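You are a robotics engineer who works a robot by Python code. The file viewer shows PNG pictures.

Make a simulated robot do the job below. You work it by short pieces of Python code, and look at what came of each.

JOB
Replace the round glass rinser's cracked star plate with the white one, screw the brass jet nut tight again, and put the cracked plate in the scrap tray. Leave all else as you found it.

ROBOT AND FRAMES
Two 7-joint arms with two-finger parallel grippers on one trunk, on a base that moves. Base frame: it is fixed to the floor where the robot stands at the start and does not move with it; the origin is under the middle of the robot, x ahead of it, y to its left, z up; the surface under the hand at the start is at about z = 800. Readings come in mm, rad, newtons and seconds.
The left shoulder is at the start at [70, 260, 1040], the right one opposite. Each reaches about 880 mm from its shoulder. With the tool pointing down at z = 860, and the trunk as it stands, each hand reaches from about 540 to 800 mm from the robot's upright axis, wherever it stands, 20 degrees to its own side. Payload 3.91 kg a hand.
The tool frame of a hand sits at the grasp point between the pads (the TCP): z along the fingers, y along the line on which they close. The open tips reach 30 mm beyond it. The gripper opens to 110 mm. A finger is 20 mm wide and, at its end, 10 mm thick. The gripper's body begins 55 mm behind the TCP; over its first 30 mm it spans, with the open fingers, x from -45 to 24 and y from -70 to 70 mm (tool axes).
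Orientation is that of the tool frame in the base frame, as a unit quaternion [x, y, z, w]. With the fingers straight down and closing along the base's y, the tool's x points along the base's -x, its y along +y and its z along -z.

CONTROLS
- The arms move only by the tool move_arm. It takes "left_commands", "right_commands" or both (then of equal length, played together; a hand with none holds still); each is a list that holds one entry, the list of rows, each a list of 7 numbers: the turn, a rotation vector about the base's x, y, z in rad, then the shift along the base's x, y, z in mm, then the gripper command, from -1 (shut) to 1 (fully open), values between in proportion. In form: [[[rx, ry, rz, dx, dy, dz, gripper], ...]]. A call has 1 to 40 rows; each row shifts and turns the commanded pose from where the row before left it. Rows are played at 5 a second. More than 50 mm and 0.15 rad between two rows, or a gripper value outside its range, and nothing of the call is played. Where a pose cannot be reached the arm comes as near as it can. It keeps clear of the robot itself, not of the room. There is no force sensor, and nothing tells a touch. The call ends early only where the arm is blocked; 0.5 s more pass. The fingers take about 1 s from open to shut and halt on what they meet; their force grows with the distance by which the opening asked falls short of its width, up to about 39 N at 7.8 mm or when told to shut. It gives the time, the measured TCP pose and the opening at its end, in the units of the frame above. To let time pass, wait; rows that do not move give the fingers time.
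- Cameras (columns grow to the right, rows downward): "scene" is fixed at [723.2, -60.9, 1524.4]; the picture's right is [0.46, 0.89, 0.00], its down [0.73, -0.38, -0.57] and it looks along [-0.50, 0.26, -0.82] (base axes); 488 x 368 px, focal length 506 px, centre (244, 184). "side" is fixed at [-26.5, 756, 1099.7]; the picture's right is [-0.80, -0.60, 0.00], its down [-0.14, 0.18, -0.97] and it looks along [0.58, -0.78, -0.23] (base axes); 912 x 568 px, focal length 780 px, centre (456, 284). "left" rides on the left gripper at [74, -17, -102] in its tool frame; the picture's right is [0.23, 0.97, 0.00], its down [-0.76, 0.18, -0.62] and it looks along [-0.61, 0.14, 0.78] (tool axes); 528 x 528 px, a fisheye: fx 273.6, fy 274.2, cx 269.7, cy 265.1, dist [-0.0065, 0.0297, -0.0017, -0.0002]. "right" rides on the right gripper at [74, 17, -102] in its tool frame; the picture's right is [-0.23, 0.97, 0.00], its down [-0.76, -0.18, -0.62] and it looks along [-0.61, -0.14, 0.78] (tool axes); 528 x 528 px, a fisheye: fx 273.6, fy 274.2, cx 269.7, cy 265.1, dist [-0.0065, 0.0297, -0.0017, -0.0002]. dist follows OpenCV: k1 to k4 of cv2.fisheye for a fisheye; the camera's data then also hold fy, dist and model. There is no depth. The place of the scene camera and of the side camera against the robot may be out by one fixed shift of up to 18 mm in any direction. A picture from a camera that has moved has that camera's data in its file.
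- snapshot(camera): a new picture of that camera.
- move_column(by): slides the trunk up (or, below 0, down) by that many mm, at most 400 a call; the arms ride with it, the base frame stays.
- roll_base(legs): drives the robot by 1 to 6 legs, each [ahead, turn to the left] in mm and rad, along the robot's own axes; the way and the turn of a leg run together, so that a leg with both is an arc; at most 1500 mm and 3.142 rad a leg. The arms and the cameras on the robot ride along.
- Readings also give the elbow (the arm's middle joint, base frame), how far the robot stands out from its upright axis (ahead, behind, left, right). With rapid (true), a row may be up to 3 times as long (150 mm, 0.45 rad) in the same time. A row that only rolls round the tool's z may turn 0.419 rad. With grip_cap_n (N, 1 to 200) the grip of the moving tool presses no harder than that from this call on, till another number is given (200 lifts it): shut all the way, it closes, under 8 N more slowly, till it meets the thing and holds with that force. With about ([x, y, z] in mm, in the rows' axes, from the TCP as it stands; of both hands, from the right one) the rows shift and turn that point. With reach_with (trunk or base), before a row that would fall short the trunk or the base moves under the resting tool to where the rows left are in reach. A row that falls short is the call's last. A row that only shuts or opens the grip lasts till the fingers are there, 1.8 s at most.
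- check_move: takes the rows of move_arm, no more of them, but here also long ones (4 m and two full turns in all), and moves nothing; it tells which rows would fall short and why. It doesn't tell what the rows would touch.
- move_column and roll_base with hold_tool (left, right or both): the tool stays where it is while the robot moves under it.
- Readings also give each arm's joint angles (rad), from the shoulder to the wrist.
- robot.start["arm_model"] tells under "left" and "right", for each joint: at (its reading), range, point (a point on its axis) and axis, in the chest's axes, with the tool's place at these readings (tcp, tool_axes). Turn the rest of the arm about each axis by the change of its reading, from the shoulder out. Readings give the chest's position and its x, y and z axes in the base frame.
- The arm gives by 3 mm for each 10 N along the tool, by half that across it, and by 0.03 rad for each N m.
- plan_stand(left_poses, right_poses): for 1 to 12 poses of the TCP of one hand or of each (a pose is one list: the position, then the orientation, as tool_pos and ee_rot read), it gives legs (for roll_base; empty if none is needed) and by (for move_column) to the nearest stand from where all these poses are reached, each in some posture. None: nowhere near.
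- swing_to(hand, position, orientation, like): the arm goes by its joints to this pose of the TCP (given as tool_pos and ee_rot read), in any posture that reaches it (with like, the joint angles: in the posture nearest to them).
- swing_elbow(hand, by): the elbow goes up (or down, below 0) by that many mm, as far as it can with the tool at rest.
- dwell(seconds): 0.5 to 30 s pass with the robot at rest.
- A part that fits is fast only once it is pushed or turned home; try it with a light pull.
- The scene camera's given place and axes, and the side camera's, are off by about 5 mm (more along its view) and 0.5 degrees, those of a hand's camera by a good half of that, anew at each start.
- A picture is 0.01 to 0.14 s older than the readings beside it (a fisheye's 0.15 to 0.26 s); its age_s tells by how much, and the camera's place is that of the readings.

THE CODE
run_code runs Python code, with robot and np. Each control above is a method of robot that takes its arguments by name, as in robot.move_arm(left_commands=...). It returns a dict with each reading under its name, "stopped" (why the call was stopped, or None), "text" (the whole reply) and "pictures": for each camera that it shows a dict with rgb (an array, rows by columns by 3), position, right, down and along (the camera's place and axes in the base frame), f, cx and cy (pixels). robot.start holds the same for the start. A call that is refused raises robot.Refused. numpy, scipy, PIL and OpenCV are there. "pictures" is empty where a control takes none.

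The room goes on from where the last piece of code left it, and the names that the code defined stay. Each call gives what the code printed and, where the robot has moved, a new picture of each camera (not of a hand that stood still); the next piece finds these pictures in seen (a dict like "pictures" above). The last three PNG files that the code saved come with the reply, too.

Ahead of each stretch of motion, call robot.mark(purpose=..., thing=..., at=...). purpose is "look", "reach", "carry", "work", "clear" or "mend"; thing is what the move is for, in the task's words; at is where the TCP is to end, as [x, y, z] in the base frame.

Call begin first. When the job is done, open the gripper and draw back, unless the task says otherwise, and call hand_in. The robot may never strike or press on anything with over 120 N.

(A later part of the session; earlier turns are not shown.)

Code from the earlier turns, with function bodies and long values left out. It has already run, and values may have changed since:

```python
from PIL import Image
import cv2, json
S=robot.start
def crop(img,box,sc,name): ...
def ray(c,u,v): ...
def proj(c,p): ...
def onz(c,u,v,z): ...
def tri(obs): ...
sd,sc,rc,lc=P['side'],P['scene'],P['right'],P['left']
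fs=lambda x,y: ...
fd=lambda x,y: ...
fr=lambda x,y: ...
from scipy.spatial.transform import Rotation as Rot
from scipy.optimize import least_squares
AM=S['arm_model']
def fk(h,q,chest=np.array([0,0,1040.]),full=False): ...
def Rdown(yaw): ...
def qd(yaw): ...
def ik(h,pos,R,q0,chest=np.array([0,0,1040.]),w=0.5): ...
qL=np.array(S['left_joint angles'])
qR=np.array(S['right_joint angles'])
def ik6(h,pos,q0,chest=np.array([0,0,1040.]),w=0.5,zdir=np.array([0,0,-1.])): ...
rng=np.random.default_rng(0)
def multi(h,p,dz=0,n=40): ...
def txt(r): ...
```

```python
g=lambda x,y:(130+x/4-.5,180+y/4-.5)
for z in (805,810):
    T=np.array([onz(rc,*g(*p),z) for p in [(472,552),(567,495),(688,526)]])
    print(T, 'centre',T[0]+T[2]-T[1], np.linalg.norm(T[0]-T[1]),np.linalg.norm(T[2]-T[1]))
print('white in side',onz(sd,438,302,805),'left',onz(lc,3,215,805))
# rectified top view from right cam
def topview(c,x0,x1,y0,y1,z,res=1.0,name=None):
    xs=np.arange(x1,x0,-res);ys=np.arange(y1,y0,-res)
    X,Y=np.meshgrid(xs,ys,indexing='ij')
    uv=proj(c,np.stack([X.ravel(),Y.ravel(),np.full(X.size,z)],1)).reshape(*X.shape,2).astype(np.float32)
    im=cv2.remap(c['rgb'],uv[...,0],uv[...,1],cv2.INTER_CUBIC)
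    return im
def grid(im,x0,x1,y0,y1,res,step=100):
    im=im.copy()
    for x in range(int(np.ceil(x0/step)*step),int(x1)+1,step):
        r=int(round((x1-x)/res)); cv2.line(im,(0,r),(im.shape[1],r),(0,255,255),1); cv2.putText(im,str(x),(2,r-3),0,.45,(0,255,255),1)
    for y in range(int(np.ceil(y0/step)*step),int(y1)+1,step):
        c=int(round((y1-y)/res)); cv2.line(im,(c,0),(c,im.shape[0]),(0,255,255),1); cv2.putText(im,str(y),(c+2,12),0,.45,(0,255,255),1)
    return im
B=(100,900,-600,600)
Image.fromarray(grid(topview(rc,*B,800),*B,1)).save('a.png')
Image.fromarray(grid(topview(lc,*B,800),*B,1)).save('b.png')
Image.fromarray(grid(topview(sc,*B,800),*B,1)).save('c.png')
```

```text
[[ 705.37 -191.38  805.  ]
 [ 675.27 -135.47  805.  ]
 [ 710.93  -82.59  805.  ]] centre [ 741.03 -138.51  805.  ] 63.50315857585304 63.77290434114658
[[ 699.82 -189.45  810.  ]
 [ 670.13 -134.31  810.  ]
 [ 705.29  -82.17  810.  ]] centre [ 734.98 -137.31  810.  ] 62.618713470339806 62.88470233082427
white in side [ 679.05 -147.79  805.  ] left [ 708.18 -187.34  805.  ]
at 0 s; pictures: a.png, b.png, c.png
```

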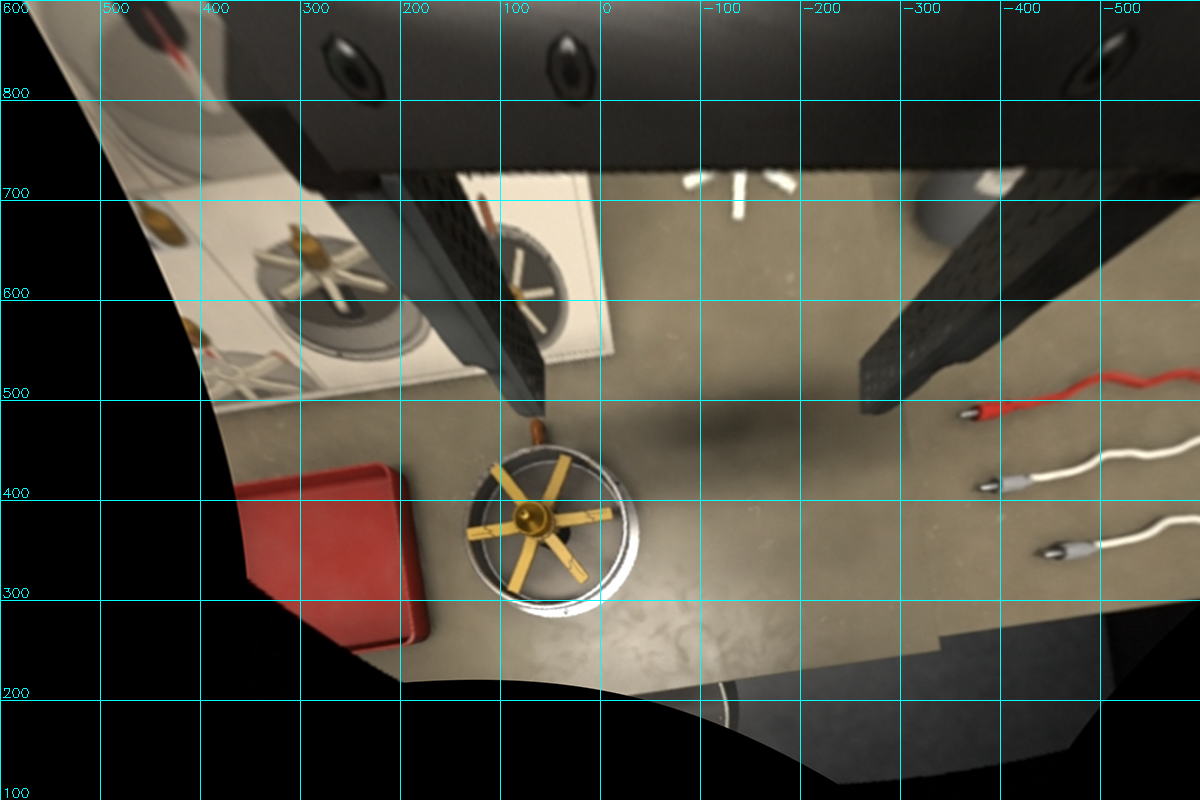

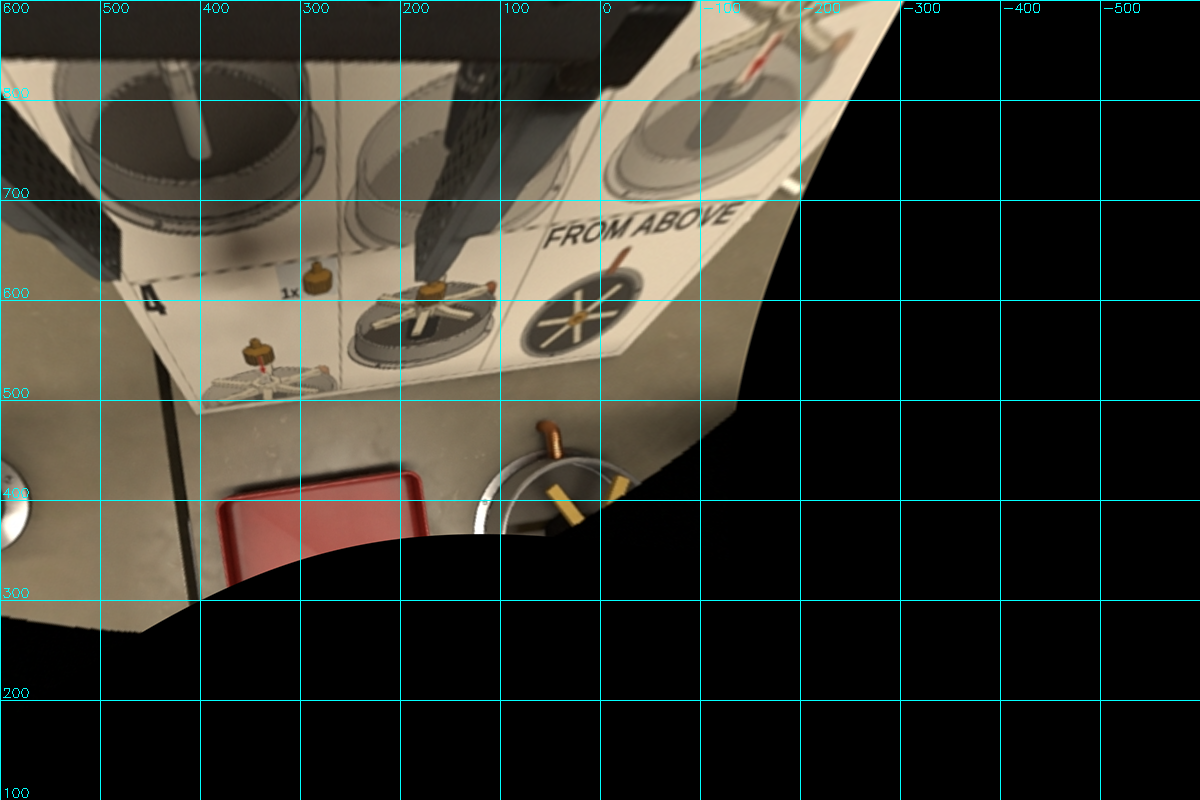

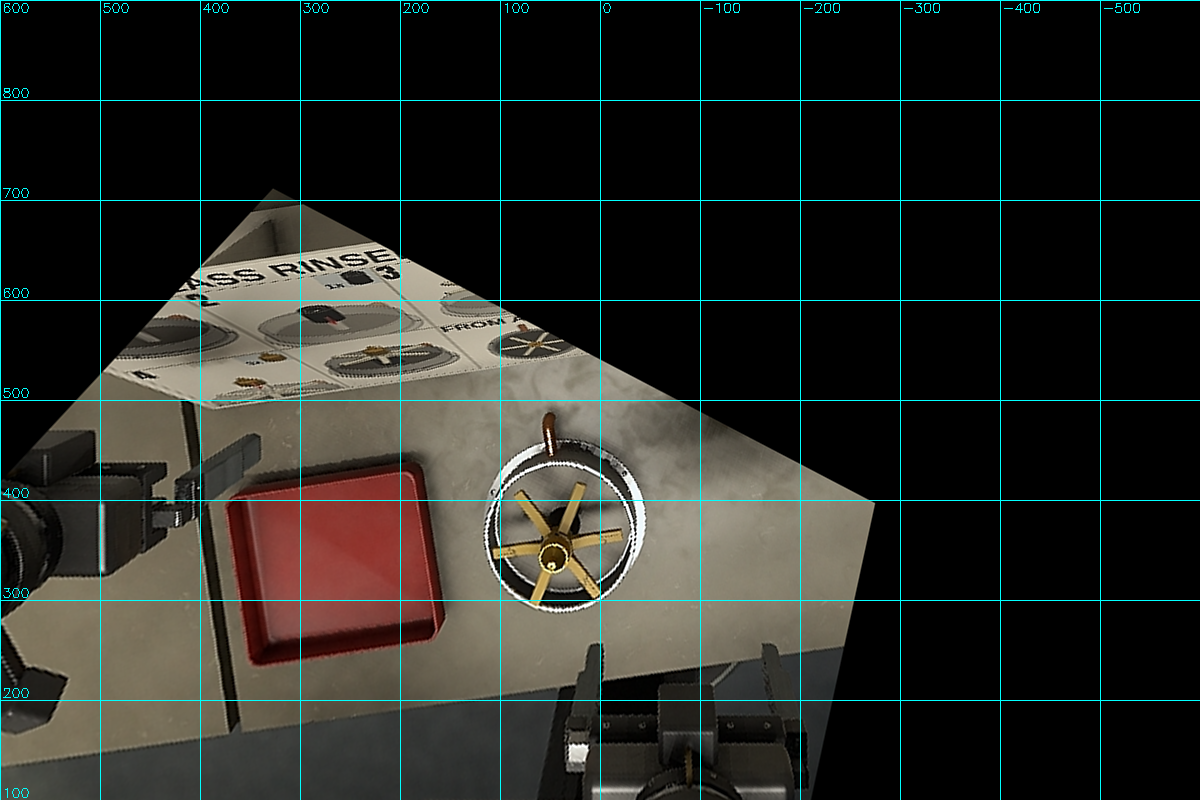

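```python
def gam(img,gm=0.5): return (255*(img/255.)**gm).astype(np.uint8)
crop(gam(sd['rgb']),(600,200,912,568),3,'a.png')
crop(gam(sc['rgb']),(0,0,330,280),3,'b.png')
crop(gam(rc['rgb']),(0,0,330,200),4,'c.png')
print(tri([(sc,205,112),(sd,736,432)]))
def inchest(p,th,bx=0,by=0):
    p=np.array(p,float)-[bx,by,0]
    return Rot.from_rotvec([0,0,-th]).apply(p)
for th in (0.15,0.25,0.3,0.35,0.4,0.45):
    print('turn',th)
    for h,q,name,p in (('left',qL,'nut',[368,47,885]),('left',qL,'nutup',[368,47,950]),('right',qR,'nut',[368,47,870]),('right',qR,'tray',[335,262,835]),('right',qR,'trayup',[335,262,900]),('right',qR,'white',[740,-138,832])):
        qq,e,y0,el=ik6(h,inchest(p,th),q)
        print('  ',h,name,qq,round(e,1),'yaw at q7=0:',round(y0+th,2),Rot.from_rotvec([0,0,th]).apply(el))
```

```text
(array([137.04, 166.42, 847.7 ]), [0.3994401812064034, 0.3994401812065917])
turn 0.15
   left nut [ 2.15 -0.03 -1.81  2.05 -1.07  0.39] 0.0 yaw at q7=0: 2.75 [ 353.6   273.21 1238.84]
   left nutup [ 2.27  0.01 -1.75  2.01 -1.09  0.56] 0.0 yaw at q7=0: 2.78 [ 323.53  283.16 1280.59]
   right nut [ 1.98  0.02 -1.67  2.09 -1.28  0.31] 0.0 yaw at q7=0: -2.47 [ 449.75 -172.31 1187.52]
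   right tray [ 1.83 -0.4  -1.63  1.48 -1.33  0.24] 44.1 yaw at q7=0: -2.65 [ 404.4   -25.42 1124.99]
   right trayup [ 2.07 -0.4  -1.67  1.48 -1.21  0.46] 39.6 yaw at q7=0: -2.6 [ 375.34  -29.9  1199.98]
   right white [ 1.78  0.   -2.56  0.52 -1.17  0.95] 1.6 yaw at q7=0: 2.33 [ 476.73 -174.12 1093.3 ]
turn 0.25
   left nut [ 2.14 -0.13 -1.8   1.96 -1.07  0.41] 0.0 yaw at q7=0: 2.84 [ 328.55  272.22 1235.91]
   left nutup [ 2.27 -0.09 -1.73  1.91 -1.09  0.58] 0.0 yaw at q7=0: 2.88 [ 299.57  278.93 1277.31]
   right nut [ 1.97  0.12 -1.66  2.2  -1.3   0.29] 0.0 yaw at q7=0: -2.36 [ 475.06 -161.31 1185.21]
   right tray [ 1.82 -0.4  -1.64  1.43 -1.41  0.25] 14.7 yaw at q7=0: -2.62 [ 405.65   15.26 1122.04]
   right trayup [ 2.05 -0.4  -1.68  1.43 -1.3   0.47] 11.3 yaw at q7=0: -2.59 [ 379.58    8.49 1193.88]
   right white [ 1.85  0.25 -2.35  0.81 -1.23  0.68] 0.0 yaw at q7=0: 2.39 [ 501.83 -214.32 1123.51]
turn 0.3
   left nut [ 2.15 -0.17 -1.79  1.91 -1.07  0.43] 0.0 yaw at q7=0: 2.89 [ 316.01  270.72 1234.38]
   left nutup [ 2.27 -0.14 -1.73  1.86 -1.1   0.59] 0.0 yaw at q7=0: 2.93 [ 287.56  275.9  1275.59]
   right nut [ 1.97  0.16 -1.66  2.25 -1.3   0.29] 0.0 yaw at q7=0: -2.31 [ 487.21 -154.75 1184.01]
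   right tray [ 1.85 -0.4  -1.68  1.42 -1.39  0.29] 0.0 yaw at q7=0: -2.58 [ 402.44   34.8  1130.12]
   right trayup [ 2.1  -0.39 -1.75  1.45 -1.24  0.53] 0.0 yaw at q7=0: -2.53 [ 375.62   22.62 1205.99]
   right white [ 1.86  0.37 -2.24  0.9  -1.29  0.56] 0.0 yaw at q7=0: 2.39 [ 513.51 -231.31 1125.46]
turn 0.35
   left nut [ 2.15 -0.22 -1.79  1.86 -1.07  0.44] 0.0 yaw at q7=0: 2.93 [ 303.51  268.57 1232.8 ]
   left nutup [ 2.27 -0.18 -1.72  1.81 -1.1   0.6 ] 0.0 yaw at q7=0: 2.97 [ 275.57  272.27 1273.8 ]
   right nut [ 1.97  0.21 -1.65  2.3  -1.31  0.29] 0.0 yaw at q7=0: -2.25 [ 498.96 -147.52 1182.83]
   right tray [ 1.96 -0.35 -1.81  1.53 -1.21  0.38] 0.0 yaw at q7=0: -2.46 [ 403.76   38.55 1162.83]
   right trayup [ 2.08 -0.33 -1.74  1.51 -1.25  0.5 ] 0.0 yaw at q7=0: -2.49 [ 390.24   26.53 1206.52]
   right white [ 1.87  0.48 -2.18  0.99 -1.32  0.48] 0.0 yaw at q7=0: 2.41 [ 523.43 -246.17 1127.24]
turn 0.4
   left nut [ 2.15 -0.27 -1.78  1.81 -1.07  0.46] 0.0 yaw at q7=0: 2.98 [ 291.09  265.74 1231.17]
   left nutup [ 2.28 -0.23 -1.71  1.76 -1.1   0.61] 0.0 yaw at q7=0: 3.02 [ 263.66  268.01 1271.95]
   right nut [ 1.97  0.26 -1.65  2.35 -1.32  0.29] 0.0 yaw at q7=0: -2.19 [ 510.29 -139.63 1181.68]
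   right tray [ 1.95 -0.29 -1.81  1.59 -1.22  0.35] 0.0 yaw at q7=0: -2.41 [ 417.3    43.92 1162.84]
   right trayup [ 2.07 -0.27 -1.74  1.56 -1.26  0.48] 0.0 yaw at q7=0: -2.44 [ 404.39   31.14 1206.8 ]
   right white [ 1.89  0.58 -2.15  1.08 -1.34  0.42] 0.0 yaw at q7=0: 2.44 [ 532.07 -258.37 1128.17]
turn 0.45
   left nut [ 2.16 -0.31 -1.77  1.76 -1.07  0.47] 0.0 yaw at q7=0: 3.02 [ 278.78  262.27 1229.47]
   left nutup [ 2.29 -0.28 -1.71  1.71 -1.1   0.62] 0.0 yaw at q7=0: 3.07 [ 251.84  263.14 1270.03]
   right nut [ 1.97  0.31 -1.64  2.41 -1.32  0.29] 0.0 yaw at q7=0: -2.14 [ 521.14 -131.1  1180.61]
   right tray [ 1.94 -0.24 -1.8   1.64 -1.22  0.33] 0.0 yaw at q7=0: -2.37 [ 430.37   49.93 1162.63]
   right trayup [ 2.06 -0.22 -1.73  1.62 -1.27  0.46] 0.0 yaw at q7=0: -2.39 [ 418.06   36.41 1206.85]
   right white [ 1.91  0.68 -2.13  1.16 -1.36  0.38] 0.0 yaw at q7=0: 2.47 [ 539.69 -268.42 1128.08]
at 0 s; pictures: a.png, b.png, c.png
```

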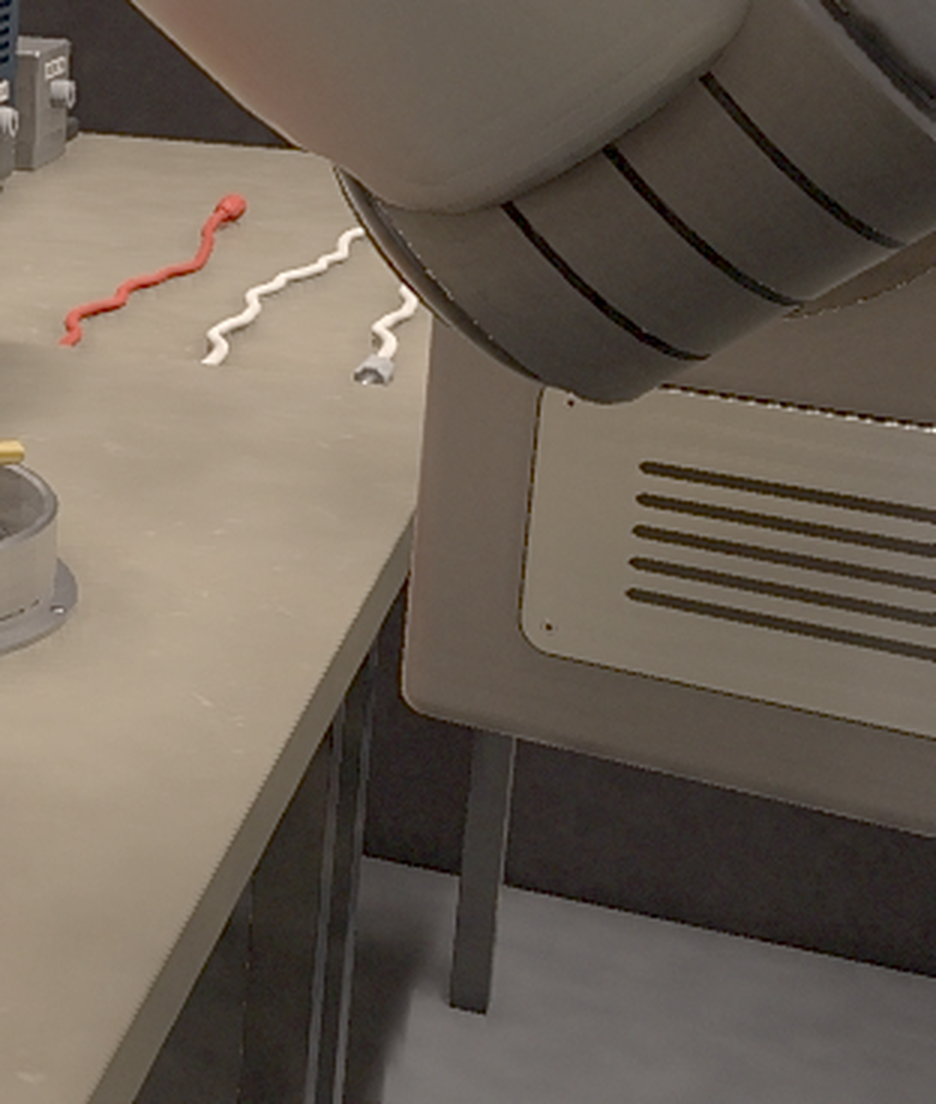

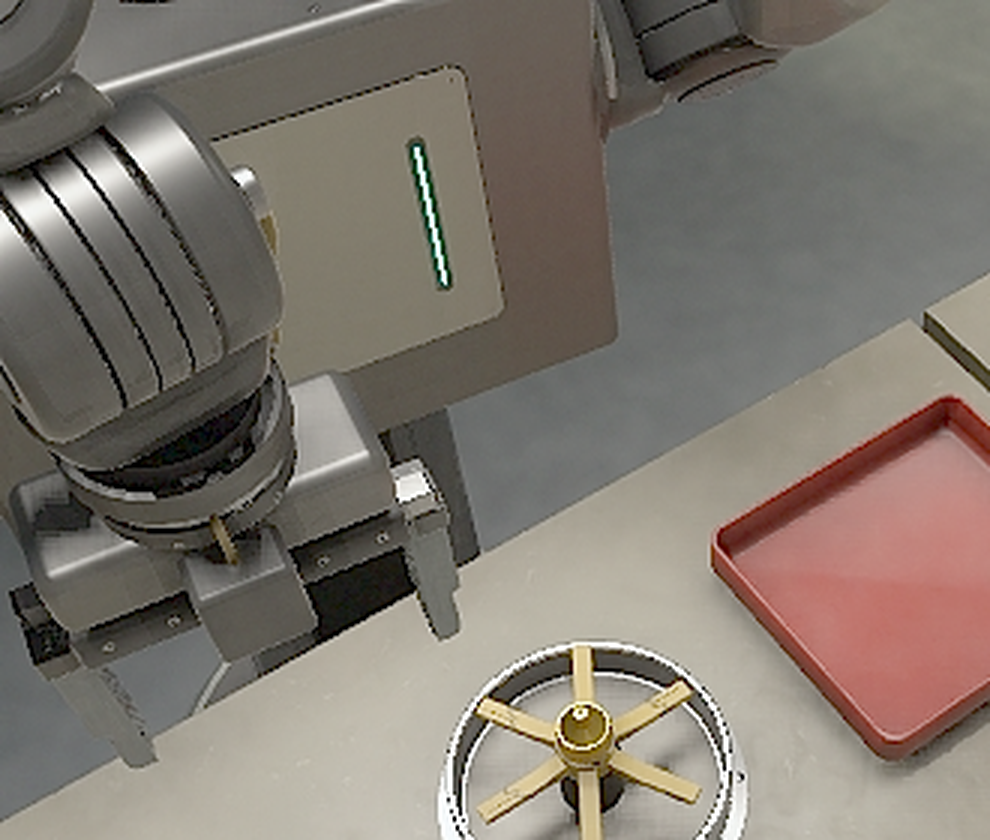

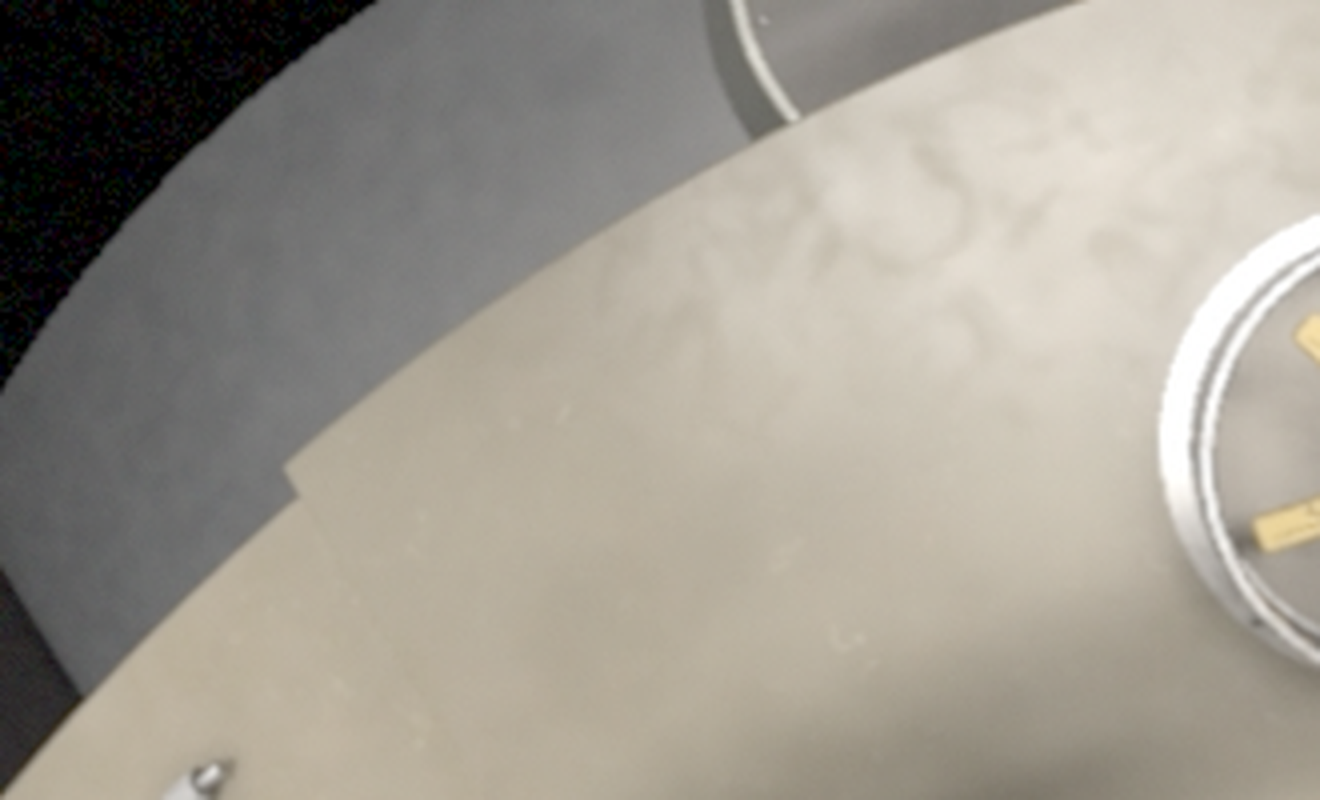

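```python
def ikw(h,p,yaw,q0,th,dz=0,w=0.5):
    return ik(h,inchest(p,th),Rdown(yaw-th),q0,np.array([0,0,1040.+dz]),w)
for h,q,p in (('left',qL,S['left_tool_pos']),('right',qR,S['right_tool_pos'])):
    qq=q.copy()
    for th in np.linspace(0,0.35,6):
        qq,e=ikw(h,p,0,qq,th); print(h,round(th,2),qq,round(e,1))
# board
def onplane(c,u,v,p0,n):
    o,d=ray(c,u,v); return o+d*((np.array(p0)-o)@n)/(d@n)
n=np.array([-0.14,0.99,0])
print('board TL',onplane(sd,60,162,onz(sd,212,485,800),n),'TR',onplane(sd,353,141,onz(sd,454,350,800),n))
print('bottle base',onz(sd,488,298,800),'keg',onz(sd,530,294,800))
print('tap flange',onz(lc,497,134,800))
```

```text
left 0.0 [ 2.43  0.52 -2.18  1.6  -1.46  0.72  2.47] 0.0
left 0.07 [ 2.39  0.42 -2.17  1.52 -1.43  0.75  2.42] 0.0
left 0.14 [ 2.36  0.31 -2.17  1.42 -1.41  0.78  2.37] 0.0
left 0.21 [ 2.34  0.2  -2.18  1.32 -1.39  0.82  2.32] 0.0
left 0.28 [ 2.32  0.08 -2.21  1.21 -1.37  0.88  2.26] 0.0
left 0.35 [ 2.31 -0.04 -2.27  1.09 -1.34  0.97  2.19] 0.0
right 0.0 [ 2.34  0.23 -1.52  1.96 -1.46  0.78 -2.92] 0.0
right 0.07 [ 2.35  0.3  -1.52  2.03 -1.46  0.79 -2.85] 0.0
right 0.14 [ 2.36  0.37 -1.51  2.1  -1.46  0.81 -2.77] 0.0
right 0.21 [ 2.38  0.44 -1.5   2.17 -1.46  0.83 -2.7 ] 0.0
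right 0.28 [ 2.39  0.51 -1.5   2.24 -1.46  0.86 -2.63] 0.0
right 0.35 [ 2.42  0.58 -1.49  2.3  -1.46  0.89 -2.56] 0.0
board TL [ 617.63  432.11 1052.28] TR [ 670.89   34.32 1052.56]
bottle base [ 643.39 -230.    800.  ] keg [ 604.09 -292.    800.  ]
tap flange [394.27 619.8  800.  ]
at 0 s; pictures: none, as the robot has not moved
```

```python
LOG=[]
def show(r,hands=('left','right')):
    global last
    last=r
    print('stopped:',r['stopped'],'t',r.get('clock'))
    for h in hands:
        R=Rot.from_quat(r[h+'_ee_rot']).as_matrix()
        print(h,np.array(r[h+'_tool_pos']),'yaw %.3f'%np.arctan2(-R[1,0],-R[0,0]),'tilt',np.round(R[:2,2],4).tolist(),'w',r[h+'_gripper_width'],np.array(r[h+'_joint angles']))
    LOG.append(r)
robot.mark(purpose='reach',thing='brass jet nut',at=[368,47,885])
r=robot.roll_base(legs=[[0,0.35]],hold_tool='both')
print(r['text']); show(r)
```

```text
clock: 3.7
left_tool_pos: [521.0, 299.4, 1040.9]
left_ee_rot: [-0.002, 1.0, 0.001, -0.001]
left_gripper_width: 110.0
left_joint angles: [2.295, -0.044, -2.243, 1.065, -1.393, 0.953, 2.161]
left_elbow: [268.0, 331.9, 1273.7]
right_tool_pos: [379.0, -70.6, 1059.3]
right_ee_rot: [0.0, 1.0, 0.0, 0.002]
right_gripper_width: 109.8
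right_joint angles: [2.41, 0.585, -1.477, 2.302, -1.471, 0.887, -2.562]
right_elbow: [424.1, -318.8, 1290.1]
trunk travel left (down, up): [-550.0, 390.0]
robot x, y, heading: [3.3, 2.4, 0.353]
stands out: [647.0, 284.0, 326.0, 510.0]
chest position: [-0.4, -0.6, 1040.4]
chest axes: [[0.9398, 0.3418, -0.0001], [-0.3418, 0.9398, 0.0006], [0.0003, -0.0006, 1.0]]
stopped: None t 3.7
left [ 521.   299.4 1040.9] yaw 0.004 tilt [-0.002, 0.002] w 110.0 [ 2.29 -0.04 -2.24  1.06 -1.39  0.95  2.16]
right [ 379.   -70.6 1059.3] yaw -0.000 tilt [0.004, 0.0] w 109.8 [ 2.41  0.58 -1.48  2.3  -1.47  0.89 -2.56]
at 4 s; pictures: scene, side
```

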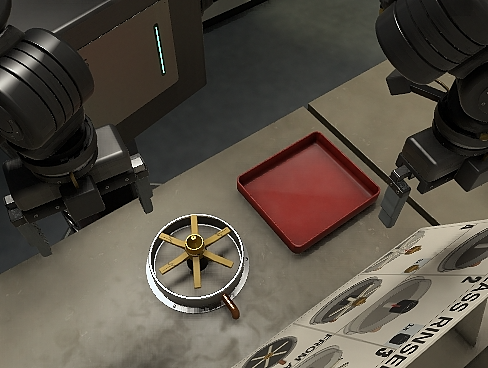

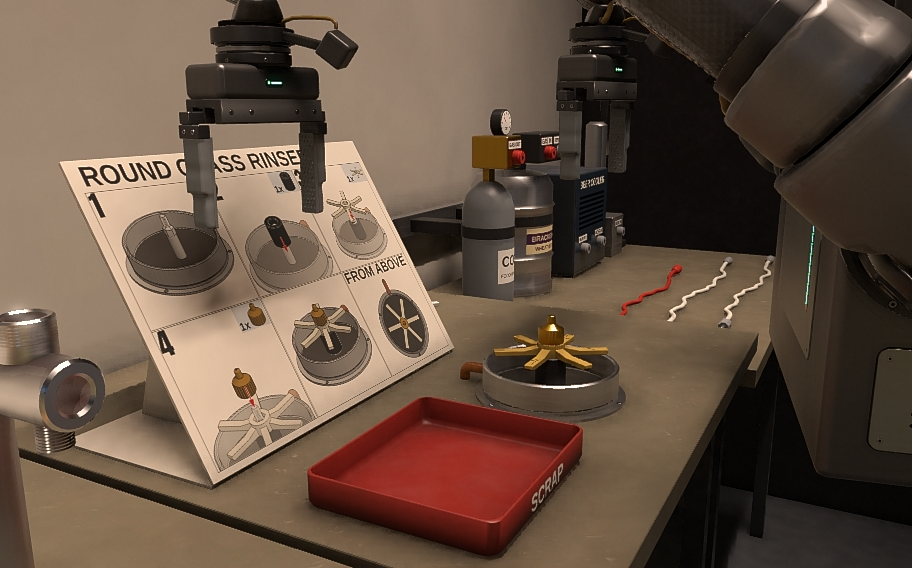

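```python
TH=0.349
CMD={'left':np.r_[last['left_tool_pos'],0.004,1.0],'right':np.r_[last['right_tool_pos'],0.0,1.0]}  # x,y,z,yaw,grip
def G(w): return float(np.clip(w/55.-1,-1,1))
def path(h,wps,n,ease=True):
    """wps: list of [x,y,z,yaw,grip]; smooth path through them in n rows"""
    from scipy.interpolate import PchipInterpolator
    W=np.array([CMD[h]]+[list(w) for w in wps],float)
    d=np.maximum(np.linalg.norm(np.diff(W[:,:3],axis=0),axis=1)/50,np.abs(np.diff(W[:,3]))/0.15)+1e-6
    s=np.r_[0,np.cumsum(d)];s/=s[-1]
    if ease and n>=4:
        v=np.ones(n); k=min(2,n//3); 
        for i in range(k): v[i]=v[-1-i]=(i+1)/(k+1)
        t=np.cumsum(v)/v.sum()
    else: t=np.arange(1,n+1)/n
    return PchipInterpolator(s,W,axis=0)(np.clip(t,0,1))
def rows_of(h,Pth):
    D=np.diff(np.vstack([CMD[h],Pth]),axis=0)
    return [[[0.,0.,float(d[3]),float(d[0]),float(d[1]),float(d[2]),float(np.clip(p[4],-1,1))] for d,p in zip(D,Pth)]]
def sim(h,Pth,verbose=True):
    q=np.array(last[h+'_joint angles']);worst=0
    dz=last['chest position'][2]-1040
    for p in Pth:
        q,e=ikw(h,p[:3],p[3],q,TH,dz);worst=max(worst,e)
    if verbose: print('sim',h,'worst',round(worst,1),'end',q)
    return worst
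def play(left=None,right=None,check=False,**kw):
    a={}
    if left is not None: a['left_commands']=rows_of('left',left)
    if right is not None: a['right_commands']=rows_of('right',right)
    if check:
        t=robot.check_move(**a)['text']; print(t.split('\n')[0][:400])
        if 'every row is in reach' not in t: return None
    r=robot.move_arm(**a,**kw)
    if left is not None: CMD['left']=np.array(left[-1],float)
    if right is not None: CMD['right']=np.array(right[-1],float)
    show(r,[h for h,p in (('left',left),('right',right)) if p is not None])
    for h,p in (('left',left),('right',right)):
        if p is not None: print('  meas-cmd',h,np.array(r[h+'_tool_pos'])-CMD[h][:3])
    return r
PL=path('left',[[372,60,985,-3.0,G(70)]],24)
PR=path('right',[[440,-215,1000,-0.37,G(85)]],12)
PR=np.vstack([PR,np.repeat(PR[-1:],12,0)])
sim('left',PL);sim('right',PR)
robot.mark(purpose='reach',thing='brass jet nut',at=[368,47,885])
r=play(PL,PR,check=True)
```

```text
sim left worst 0.0 end [ 2.54 -0.18 -1.97  1.83 -0.7   0.77  0.38]
sim right worst 0.0 end [ 2.66  0.95 -2.06  2.39 -1.46  0.72 -2.67]
every row is in reach
stopped: None t 9.2
left [372.9  59.8 987.1] yaw -2.999 tilt [0.0063, -0.0036] w 69.9 [ 2.6  -0.19 -2.04  1.84 -0.59  0.78  0.43]
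right [ 441.1 -216.  1000.4] yaw -0.368 tilt [0.0036, -0.0027] w 85.4 [ 2.7   0.94 -2.11  2.38 -1.43  0.72 -2.68]
  meas-cmd left [ 0.9 -0.2  2.1]
  meas-cmd right [ 1.1 -1.   0.4]
at 9 s; pictures: scene, right, left, side
```

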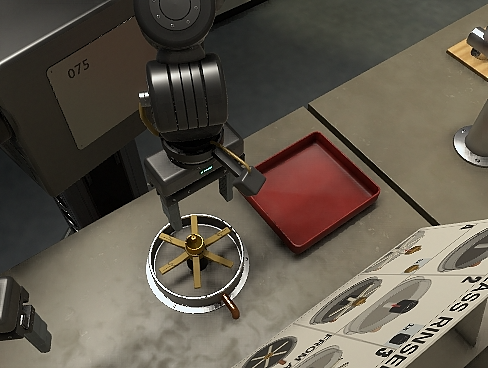

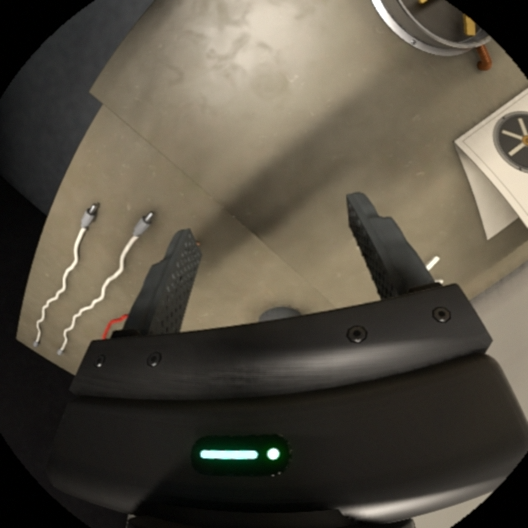

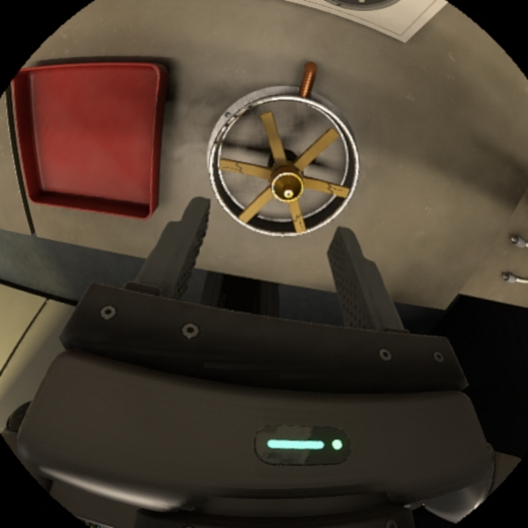

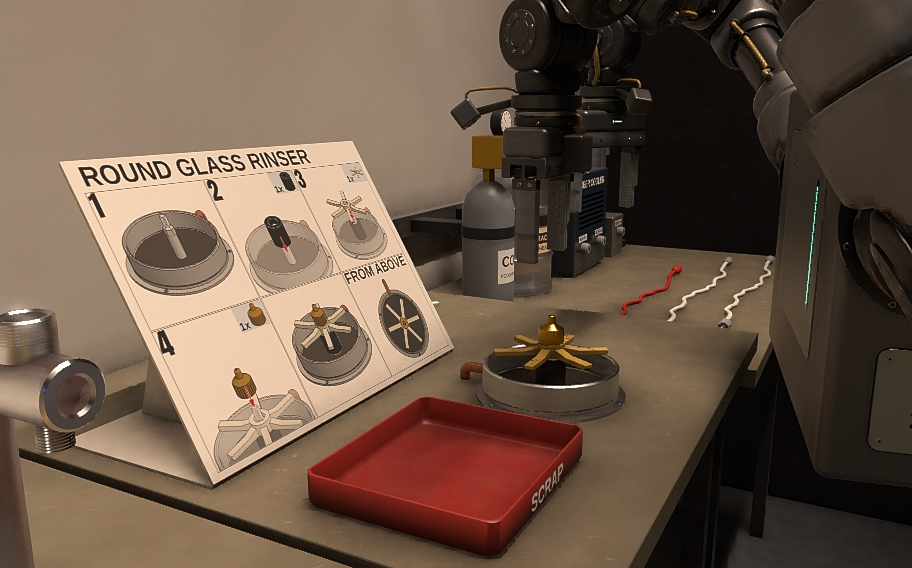

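```python
V1=dict(seen); R1=last
crop(seen['left']['rgb'],(200,60,370,245),6,'a.png')
crop(seen['side']['rgb'],(50,130,470,500),3,'b.png')
crop(seen['side']['rgb'],(460,150,650,430),4,'c.png')
print({k:v for k,v in seen['left'].items() if k!='rgb'})
```

```text
{'position': array([ 441.4,   87.4, 1090.3]), 'right': array([ 0.36, -0.93,  0.01]), 'down': array([-0.73, -0.28,  0.62]), 'along': array([-0.58, -0.23, -0.78]), 'f': 273.6, 'cx': 269.7, 'cy': 265.1, 'fy': 274.2, 'dist': array([-0.01,  0.03, -0.  , -0.  ]), 'model': 'fisheye', 'age_s': 0.171}
at 9 s; pictures: a.png, b.png, c.png
```

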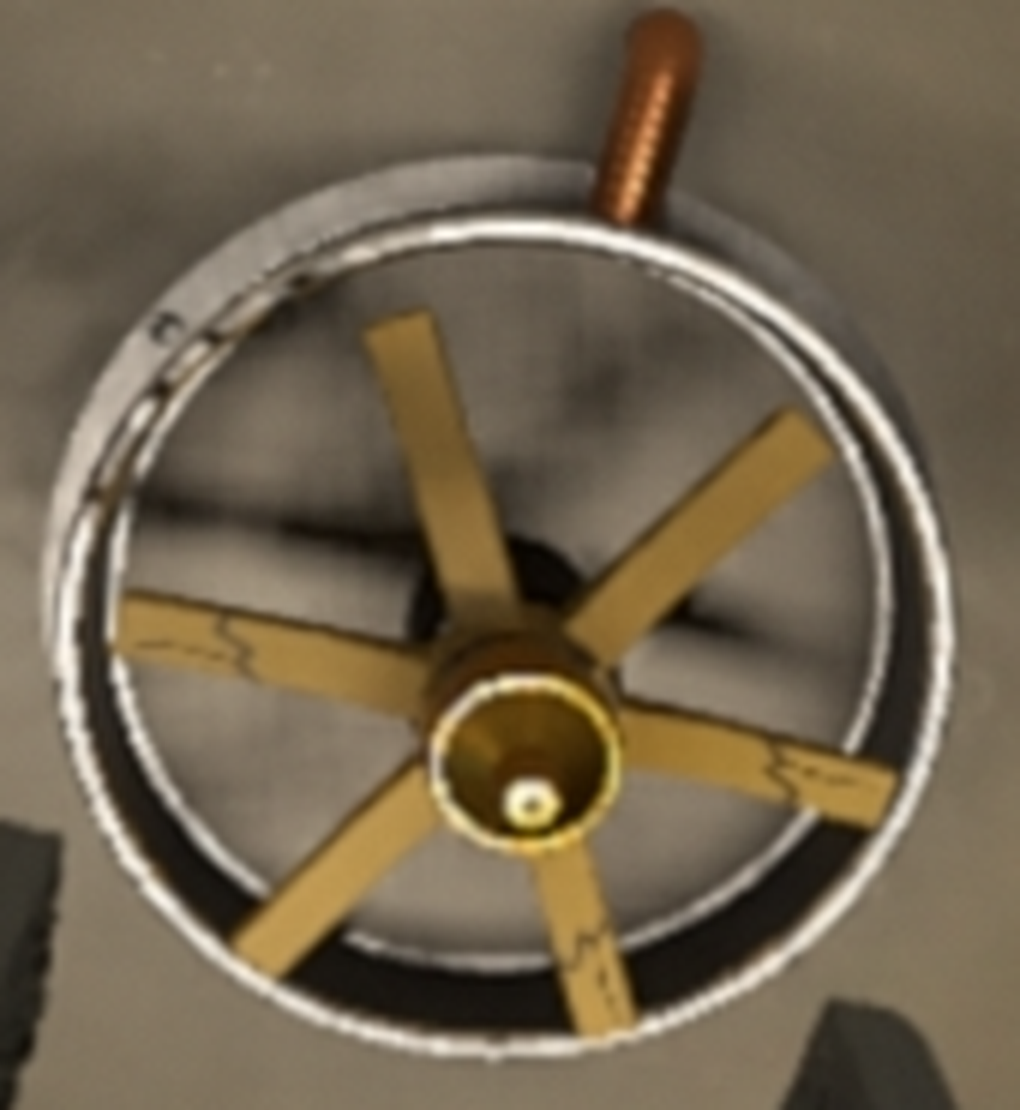

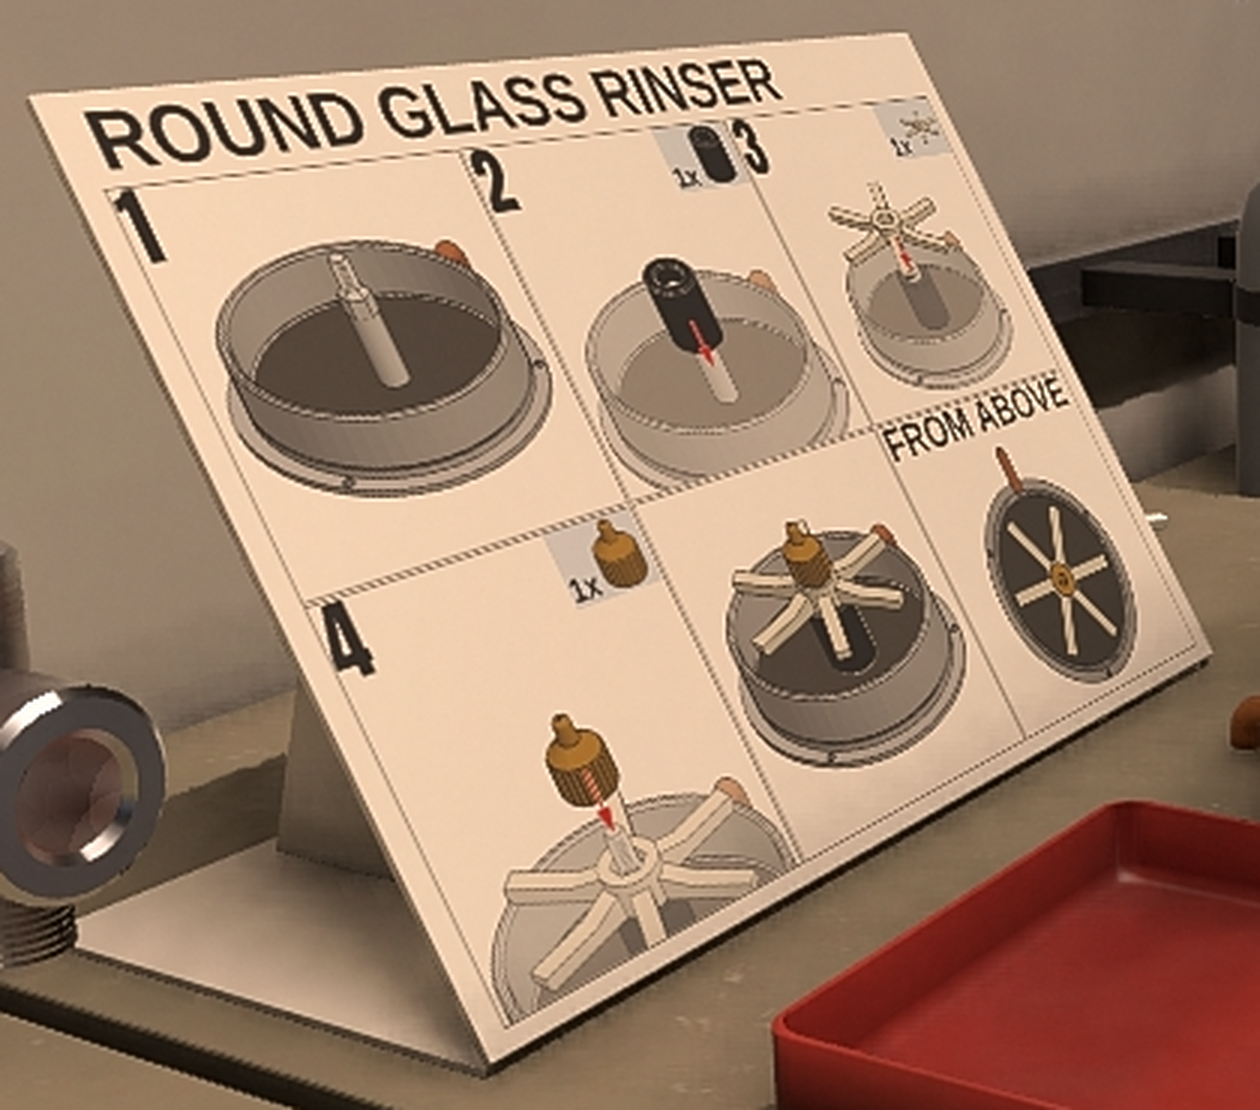

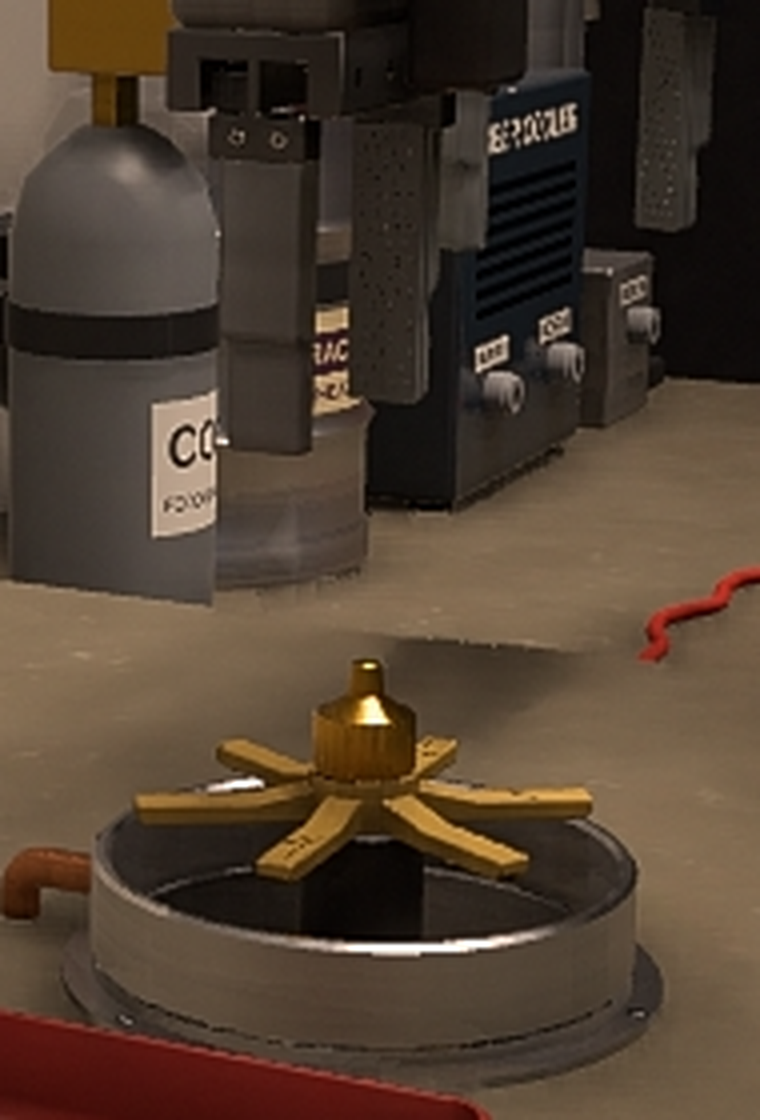

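```python
l1=V1['left']
f1=lambda x,y:(200+x/6-.5,60+y/6-.5)
print('tip L1+R0',tri([(l1,*f1(532,803)),(rc,*fr(647,567))]))
print('ring L1+R0',tri([(l1,*f1(525,764)),(rc,*fr(612,553))]))
pairs={'+x+y':(f1(397,322),fr(775,752),fd(328,358),fs(473,683)),'+x':(f1(812,427),fr(497,828),fd(462,272),fs(213,573)),'-y':(f1(885,800),fr(270,622),fd(782,270),fs(212,313)),
 '-x-y':(f1(610,1038),fr(338,305),fd(1003,345),fs(447,178)),'-x':(f1(255,958),fr(652,222),fd(888,450),fs(690,272)),'+y':(f1(118,622),fr(862,462),fd(535,458),fs(715,528))}
pairs['+x+y']=(f1(397,322),fr(775,752),fd(328,358),fs(715,528))
T=[]
for k,(a,b,c,d) in pairs.items():
    p,e=tri([(l1,*a),(rc,*b)]);T.append(p);print(k,p,np.round(e,1))
T=np.array(T);c=T.mean(0);print(c,np.degrees(np.arctan2(*(T-c)[:,[1,0]].T))%60,np.linalg.norm((T-c)[:,:2],axis=1))
# side camera: heights along the axis
o,d=ray(sd,*fd(670,152)); print('side tip ray closest to axis')
def zs(c,u,v,ax,r=0):
    o,d=ray(c,u,v); dh=d[:2]/np.linalg.norm(d[:2]); s=(np.array(ax)-o[:2])@dh-r
    return o+d*s/np.linalg.norm(d[:2])
ax=[368,58]
for nm,px,rr in (('tip',(670,153),0),('shoulder front',(668,246),14),('nut bottom front',(668,330),14),('hub bottom front',(668,408),15),('sleeve top front',(668,422),16),('flange front',(668,790),81)):
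    print(nm,zs(sd,*fd(*px),ax,rr))
# fingertips in the side camera
fz=lambda x,y:(460+x/4-.5,150+y/4-.5)
Rl=Rot.from_quat(R1['left_ee_rot']).as_matrix();pl=np.array(R1['left_tool_pos'])
for sx in(-10,10):
  for sy in(-45,-35,35,45):
    uv=proj(sd,pl+Rl@[sx,sy,30]); print(sx,sy,(uv+.5-[460,150])*4)
```

```text
tip L1+R0 (array([366.82,  43.07, 892.89]), [1.2597068615452065, 1.259706861545088])
ring L1+R0 (array([366.59,  42.49, 877.66]), [0.7934397210586279, 0.7934397210585927])
+x+y [414.92  80.36 858.52] [1.1 1.1]
+x [423.85  20.71 856.13] [0.8 0.8]
-y [375.4  -17.61 854.59] [0.8 0.8]
-x-y [318.22   4.98 854.88] [1. 1.]
-x [309.41  65.83 852.53] [1.7 1.7]
+y [358.15 103.65 854.67] [1.8 1.8]
[366.66  42.99 855.22] [37.75 38.72 38.21 38.12 38.25 37.98] [61.04 61.37 61.22 61.57 61.64 61.26]
side tip ray closest to axis
tip [367.21  57.56 881.02]
shoulder front [360.24  69.7  868.09]
nut bottom front [359.87  69.49 852.84]
hub bottom front [359.04  70.17 838.9 ]
sleeve top front [358.49  71.01 836.66]
flange front [325.13 126.83 795.32]
-10 -45 [319.73 409.61]
-10 -35 [335.26 402.82]
-10 35 [435.04 359.22]
-10 45 [448.14 353.49]
10 -45 [244.93 401.99]
10 -35 [261.09 395.37]
10 35 [365.04 352.77]
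10 45 [378.7  347.17]
at 9 s; pictures: none, as the robot has not moved
```

```python
PL=path('left',[[366.2,43.2,930,-6.15,G(52)]],24)
sim('left',PL)
r=play(PL,check=True)
```

```text
sim left worst 0.0 end [ 2.71 -0.4  -2.3   1.89 -0.1   0.68 -2.52]
every row is in reach
stopped: None t 14.5
left [364.5  42.5 930.7] yaw 0.134 tilt [-0.0064, 0.0056] w 52.4 [ 2.49 -0.27 -2.02  1.87 -0.61  0.65 -2.67]
  meas-cmd left [-1.7 -0.7  0.7]
at 14 s; pictures: scene, left, side
```

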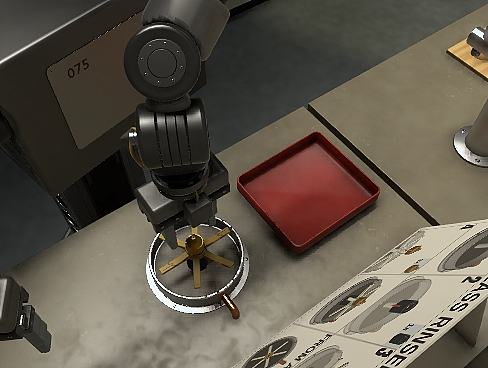

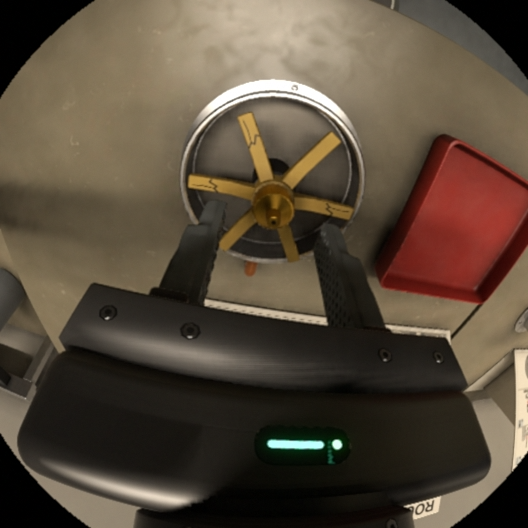

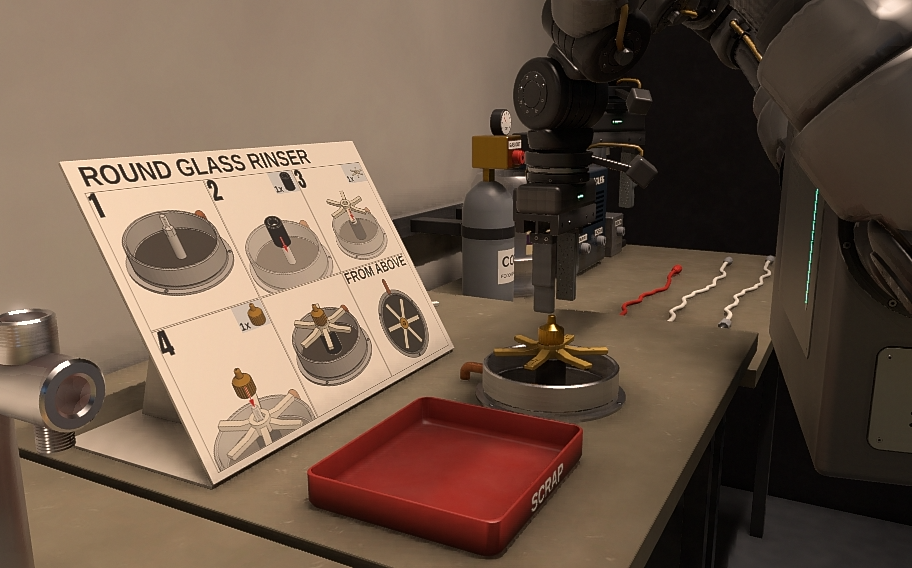

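```python
V2=dict(seen); R2=last
crop(seen['left']['rgb'],(180,100,370,290),6,'a.png')
crop(seen['side']['rgb'],(500,270,610,380),10,'b.png')
for i in range(3):
    s=robot.snapshot(camera='left'); 
    print(s.keys() if i==0 else '', s['pictures']['left']['position'], s.get('left_tool_pos'), s.get('left_ee_rot'))
```

```text
dict_keys(['stopped', 'text', 'taken', 'pictures']) [ 295.    15.5 1033.9] None None
 [ 295.    15.5 1033.9] None None
 [ 295.    15.5 1033.9] None None
at 14 s; pictures: a.png, b.png
```

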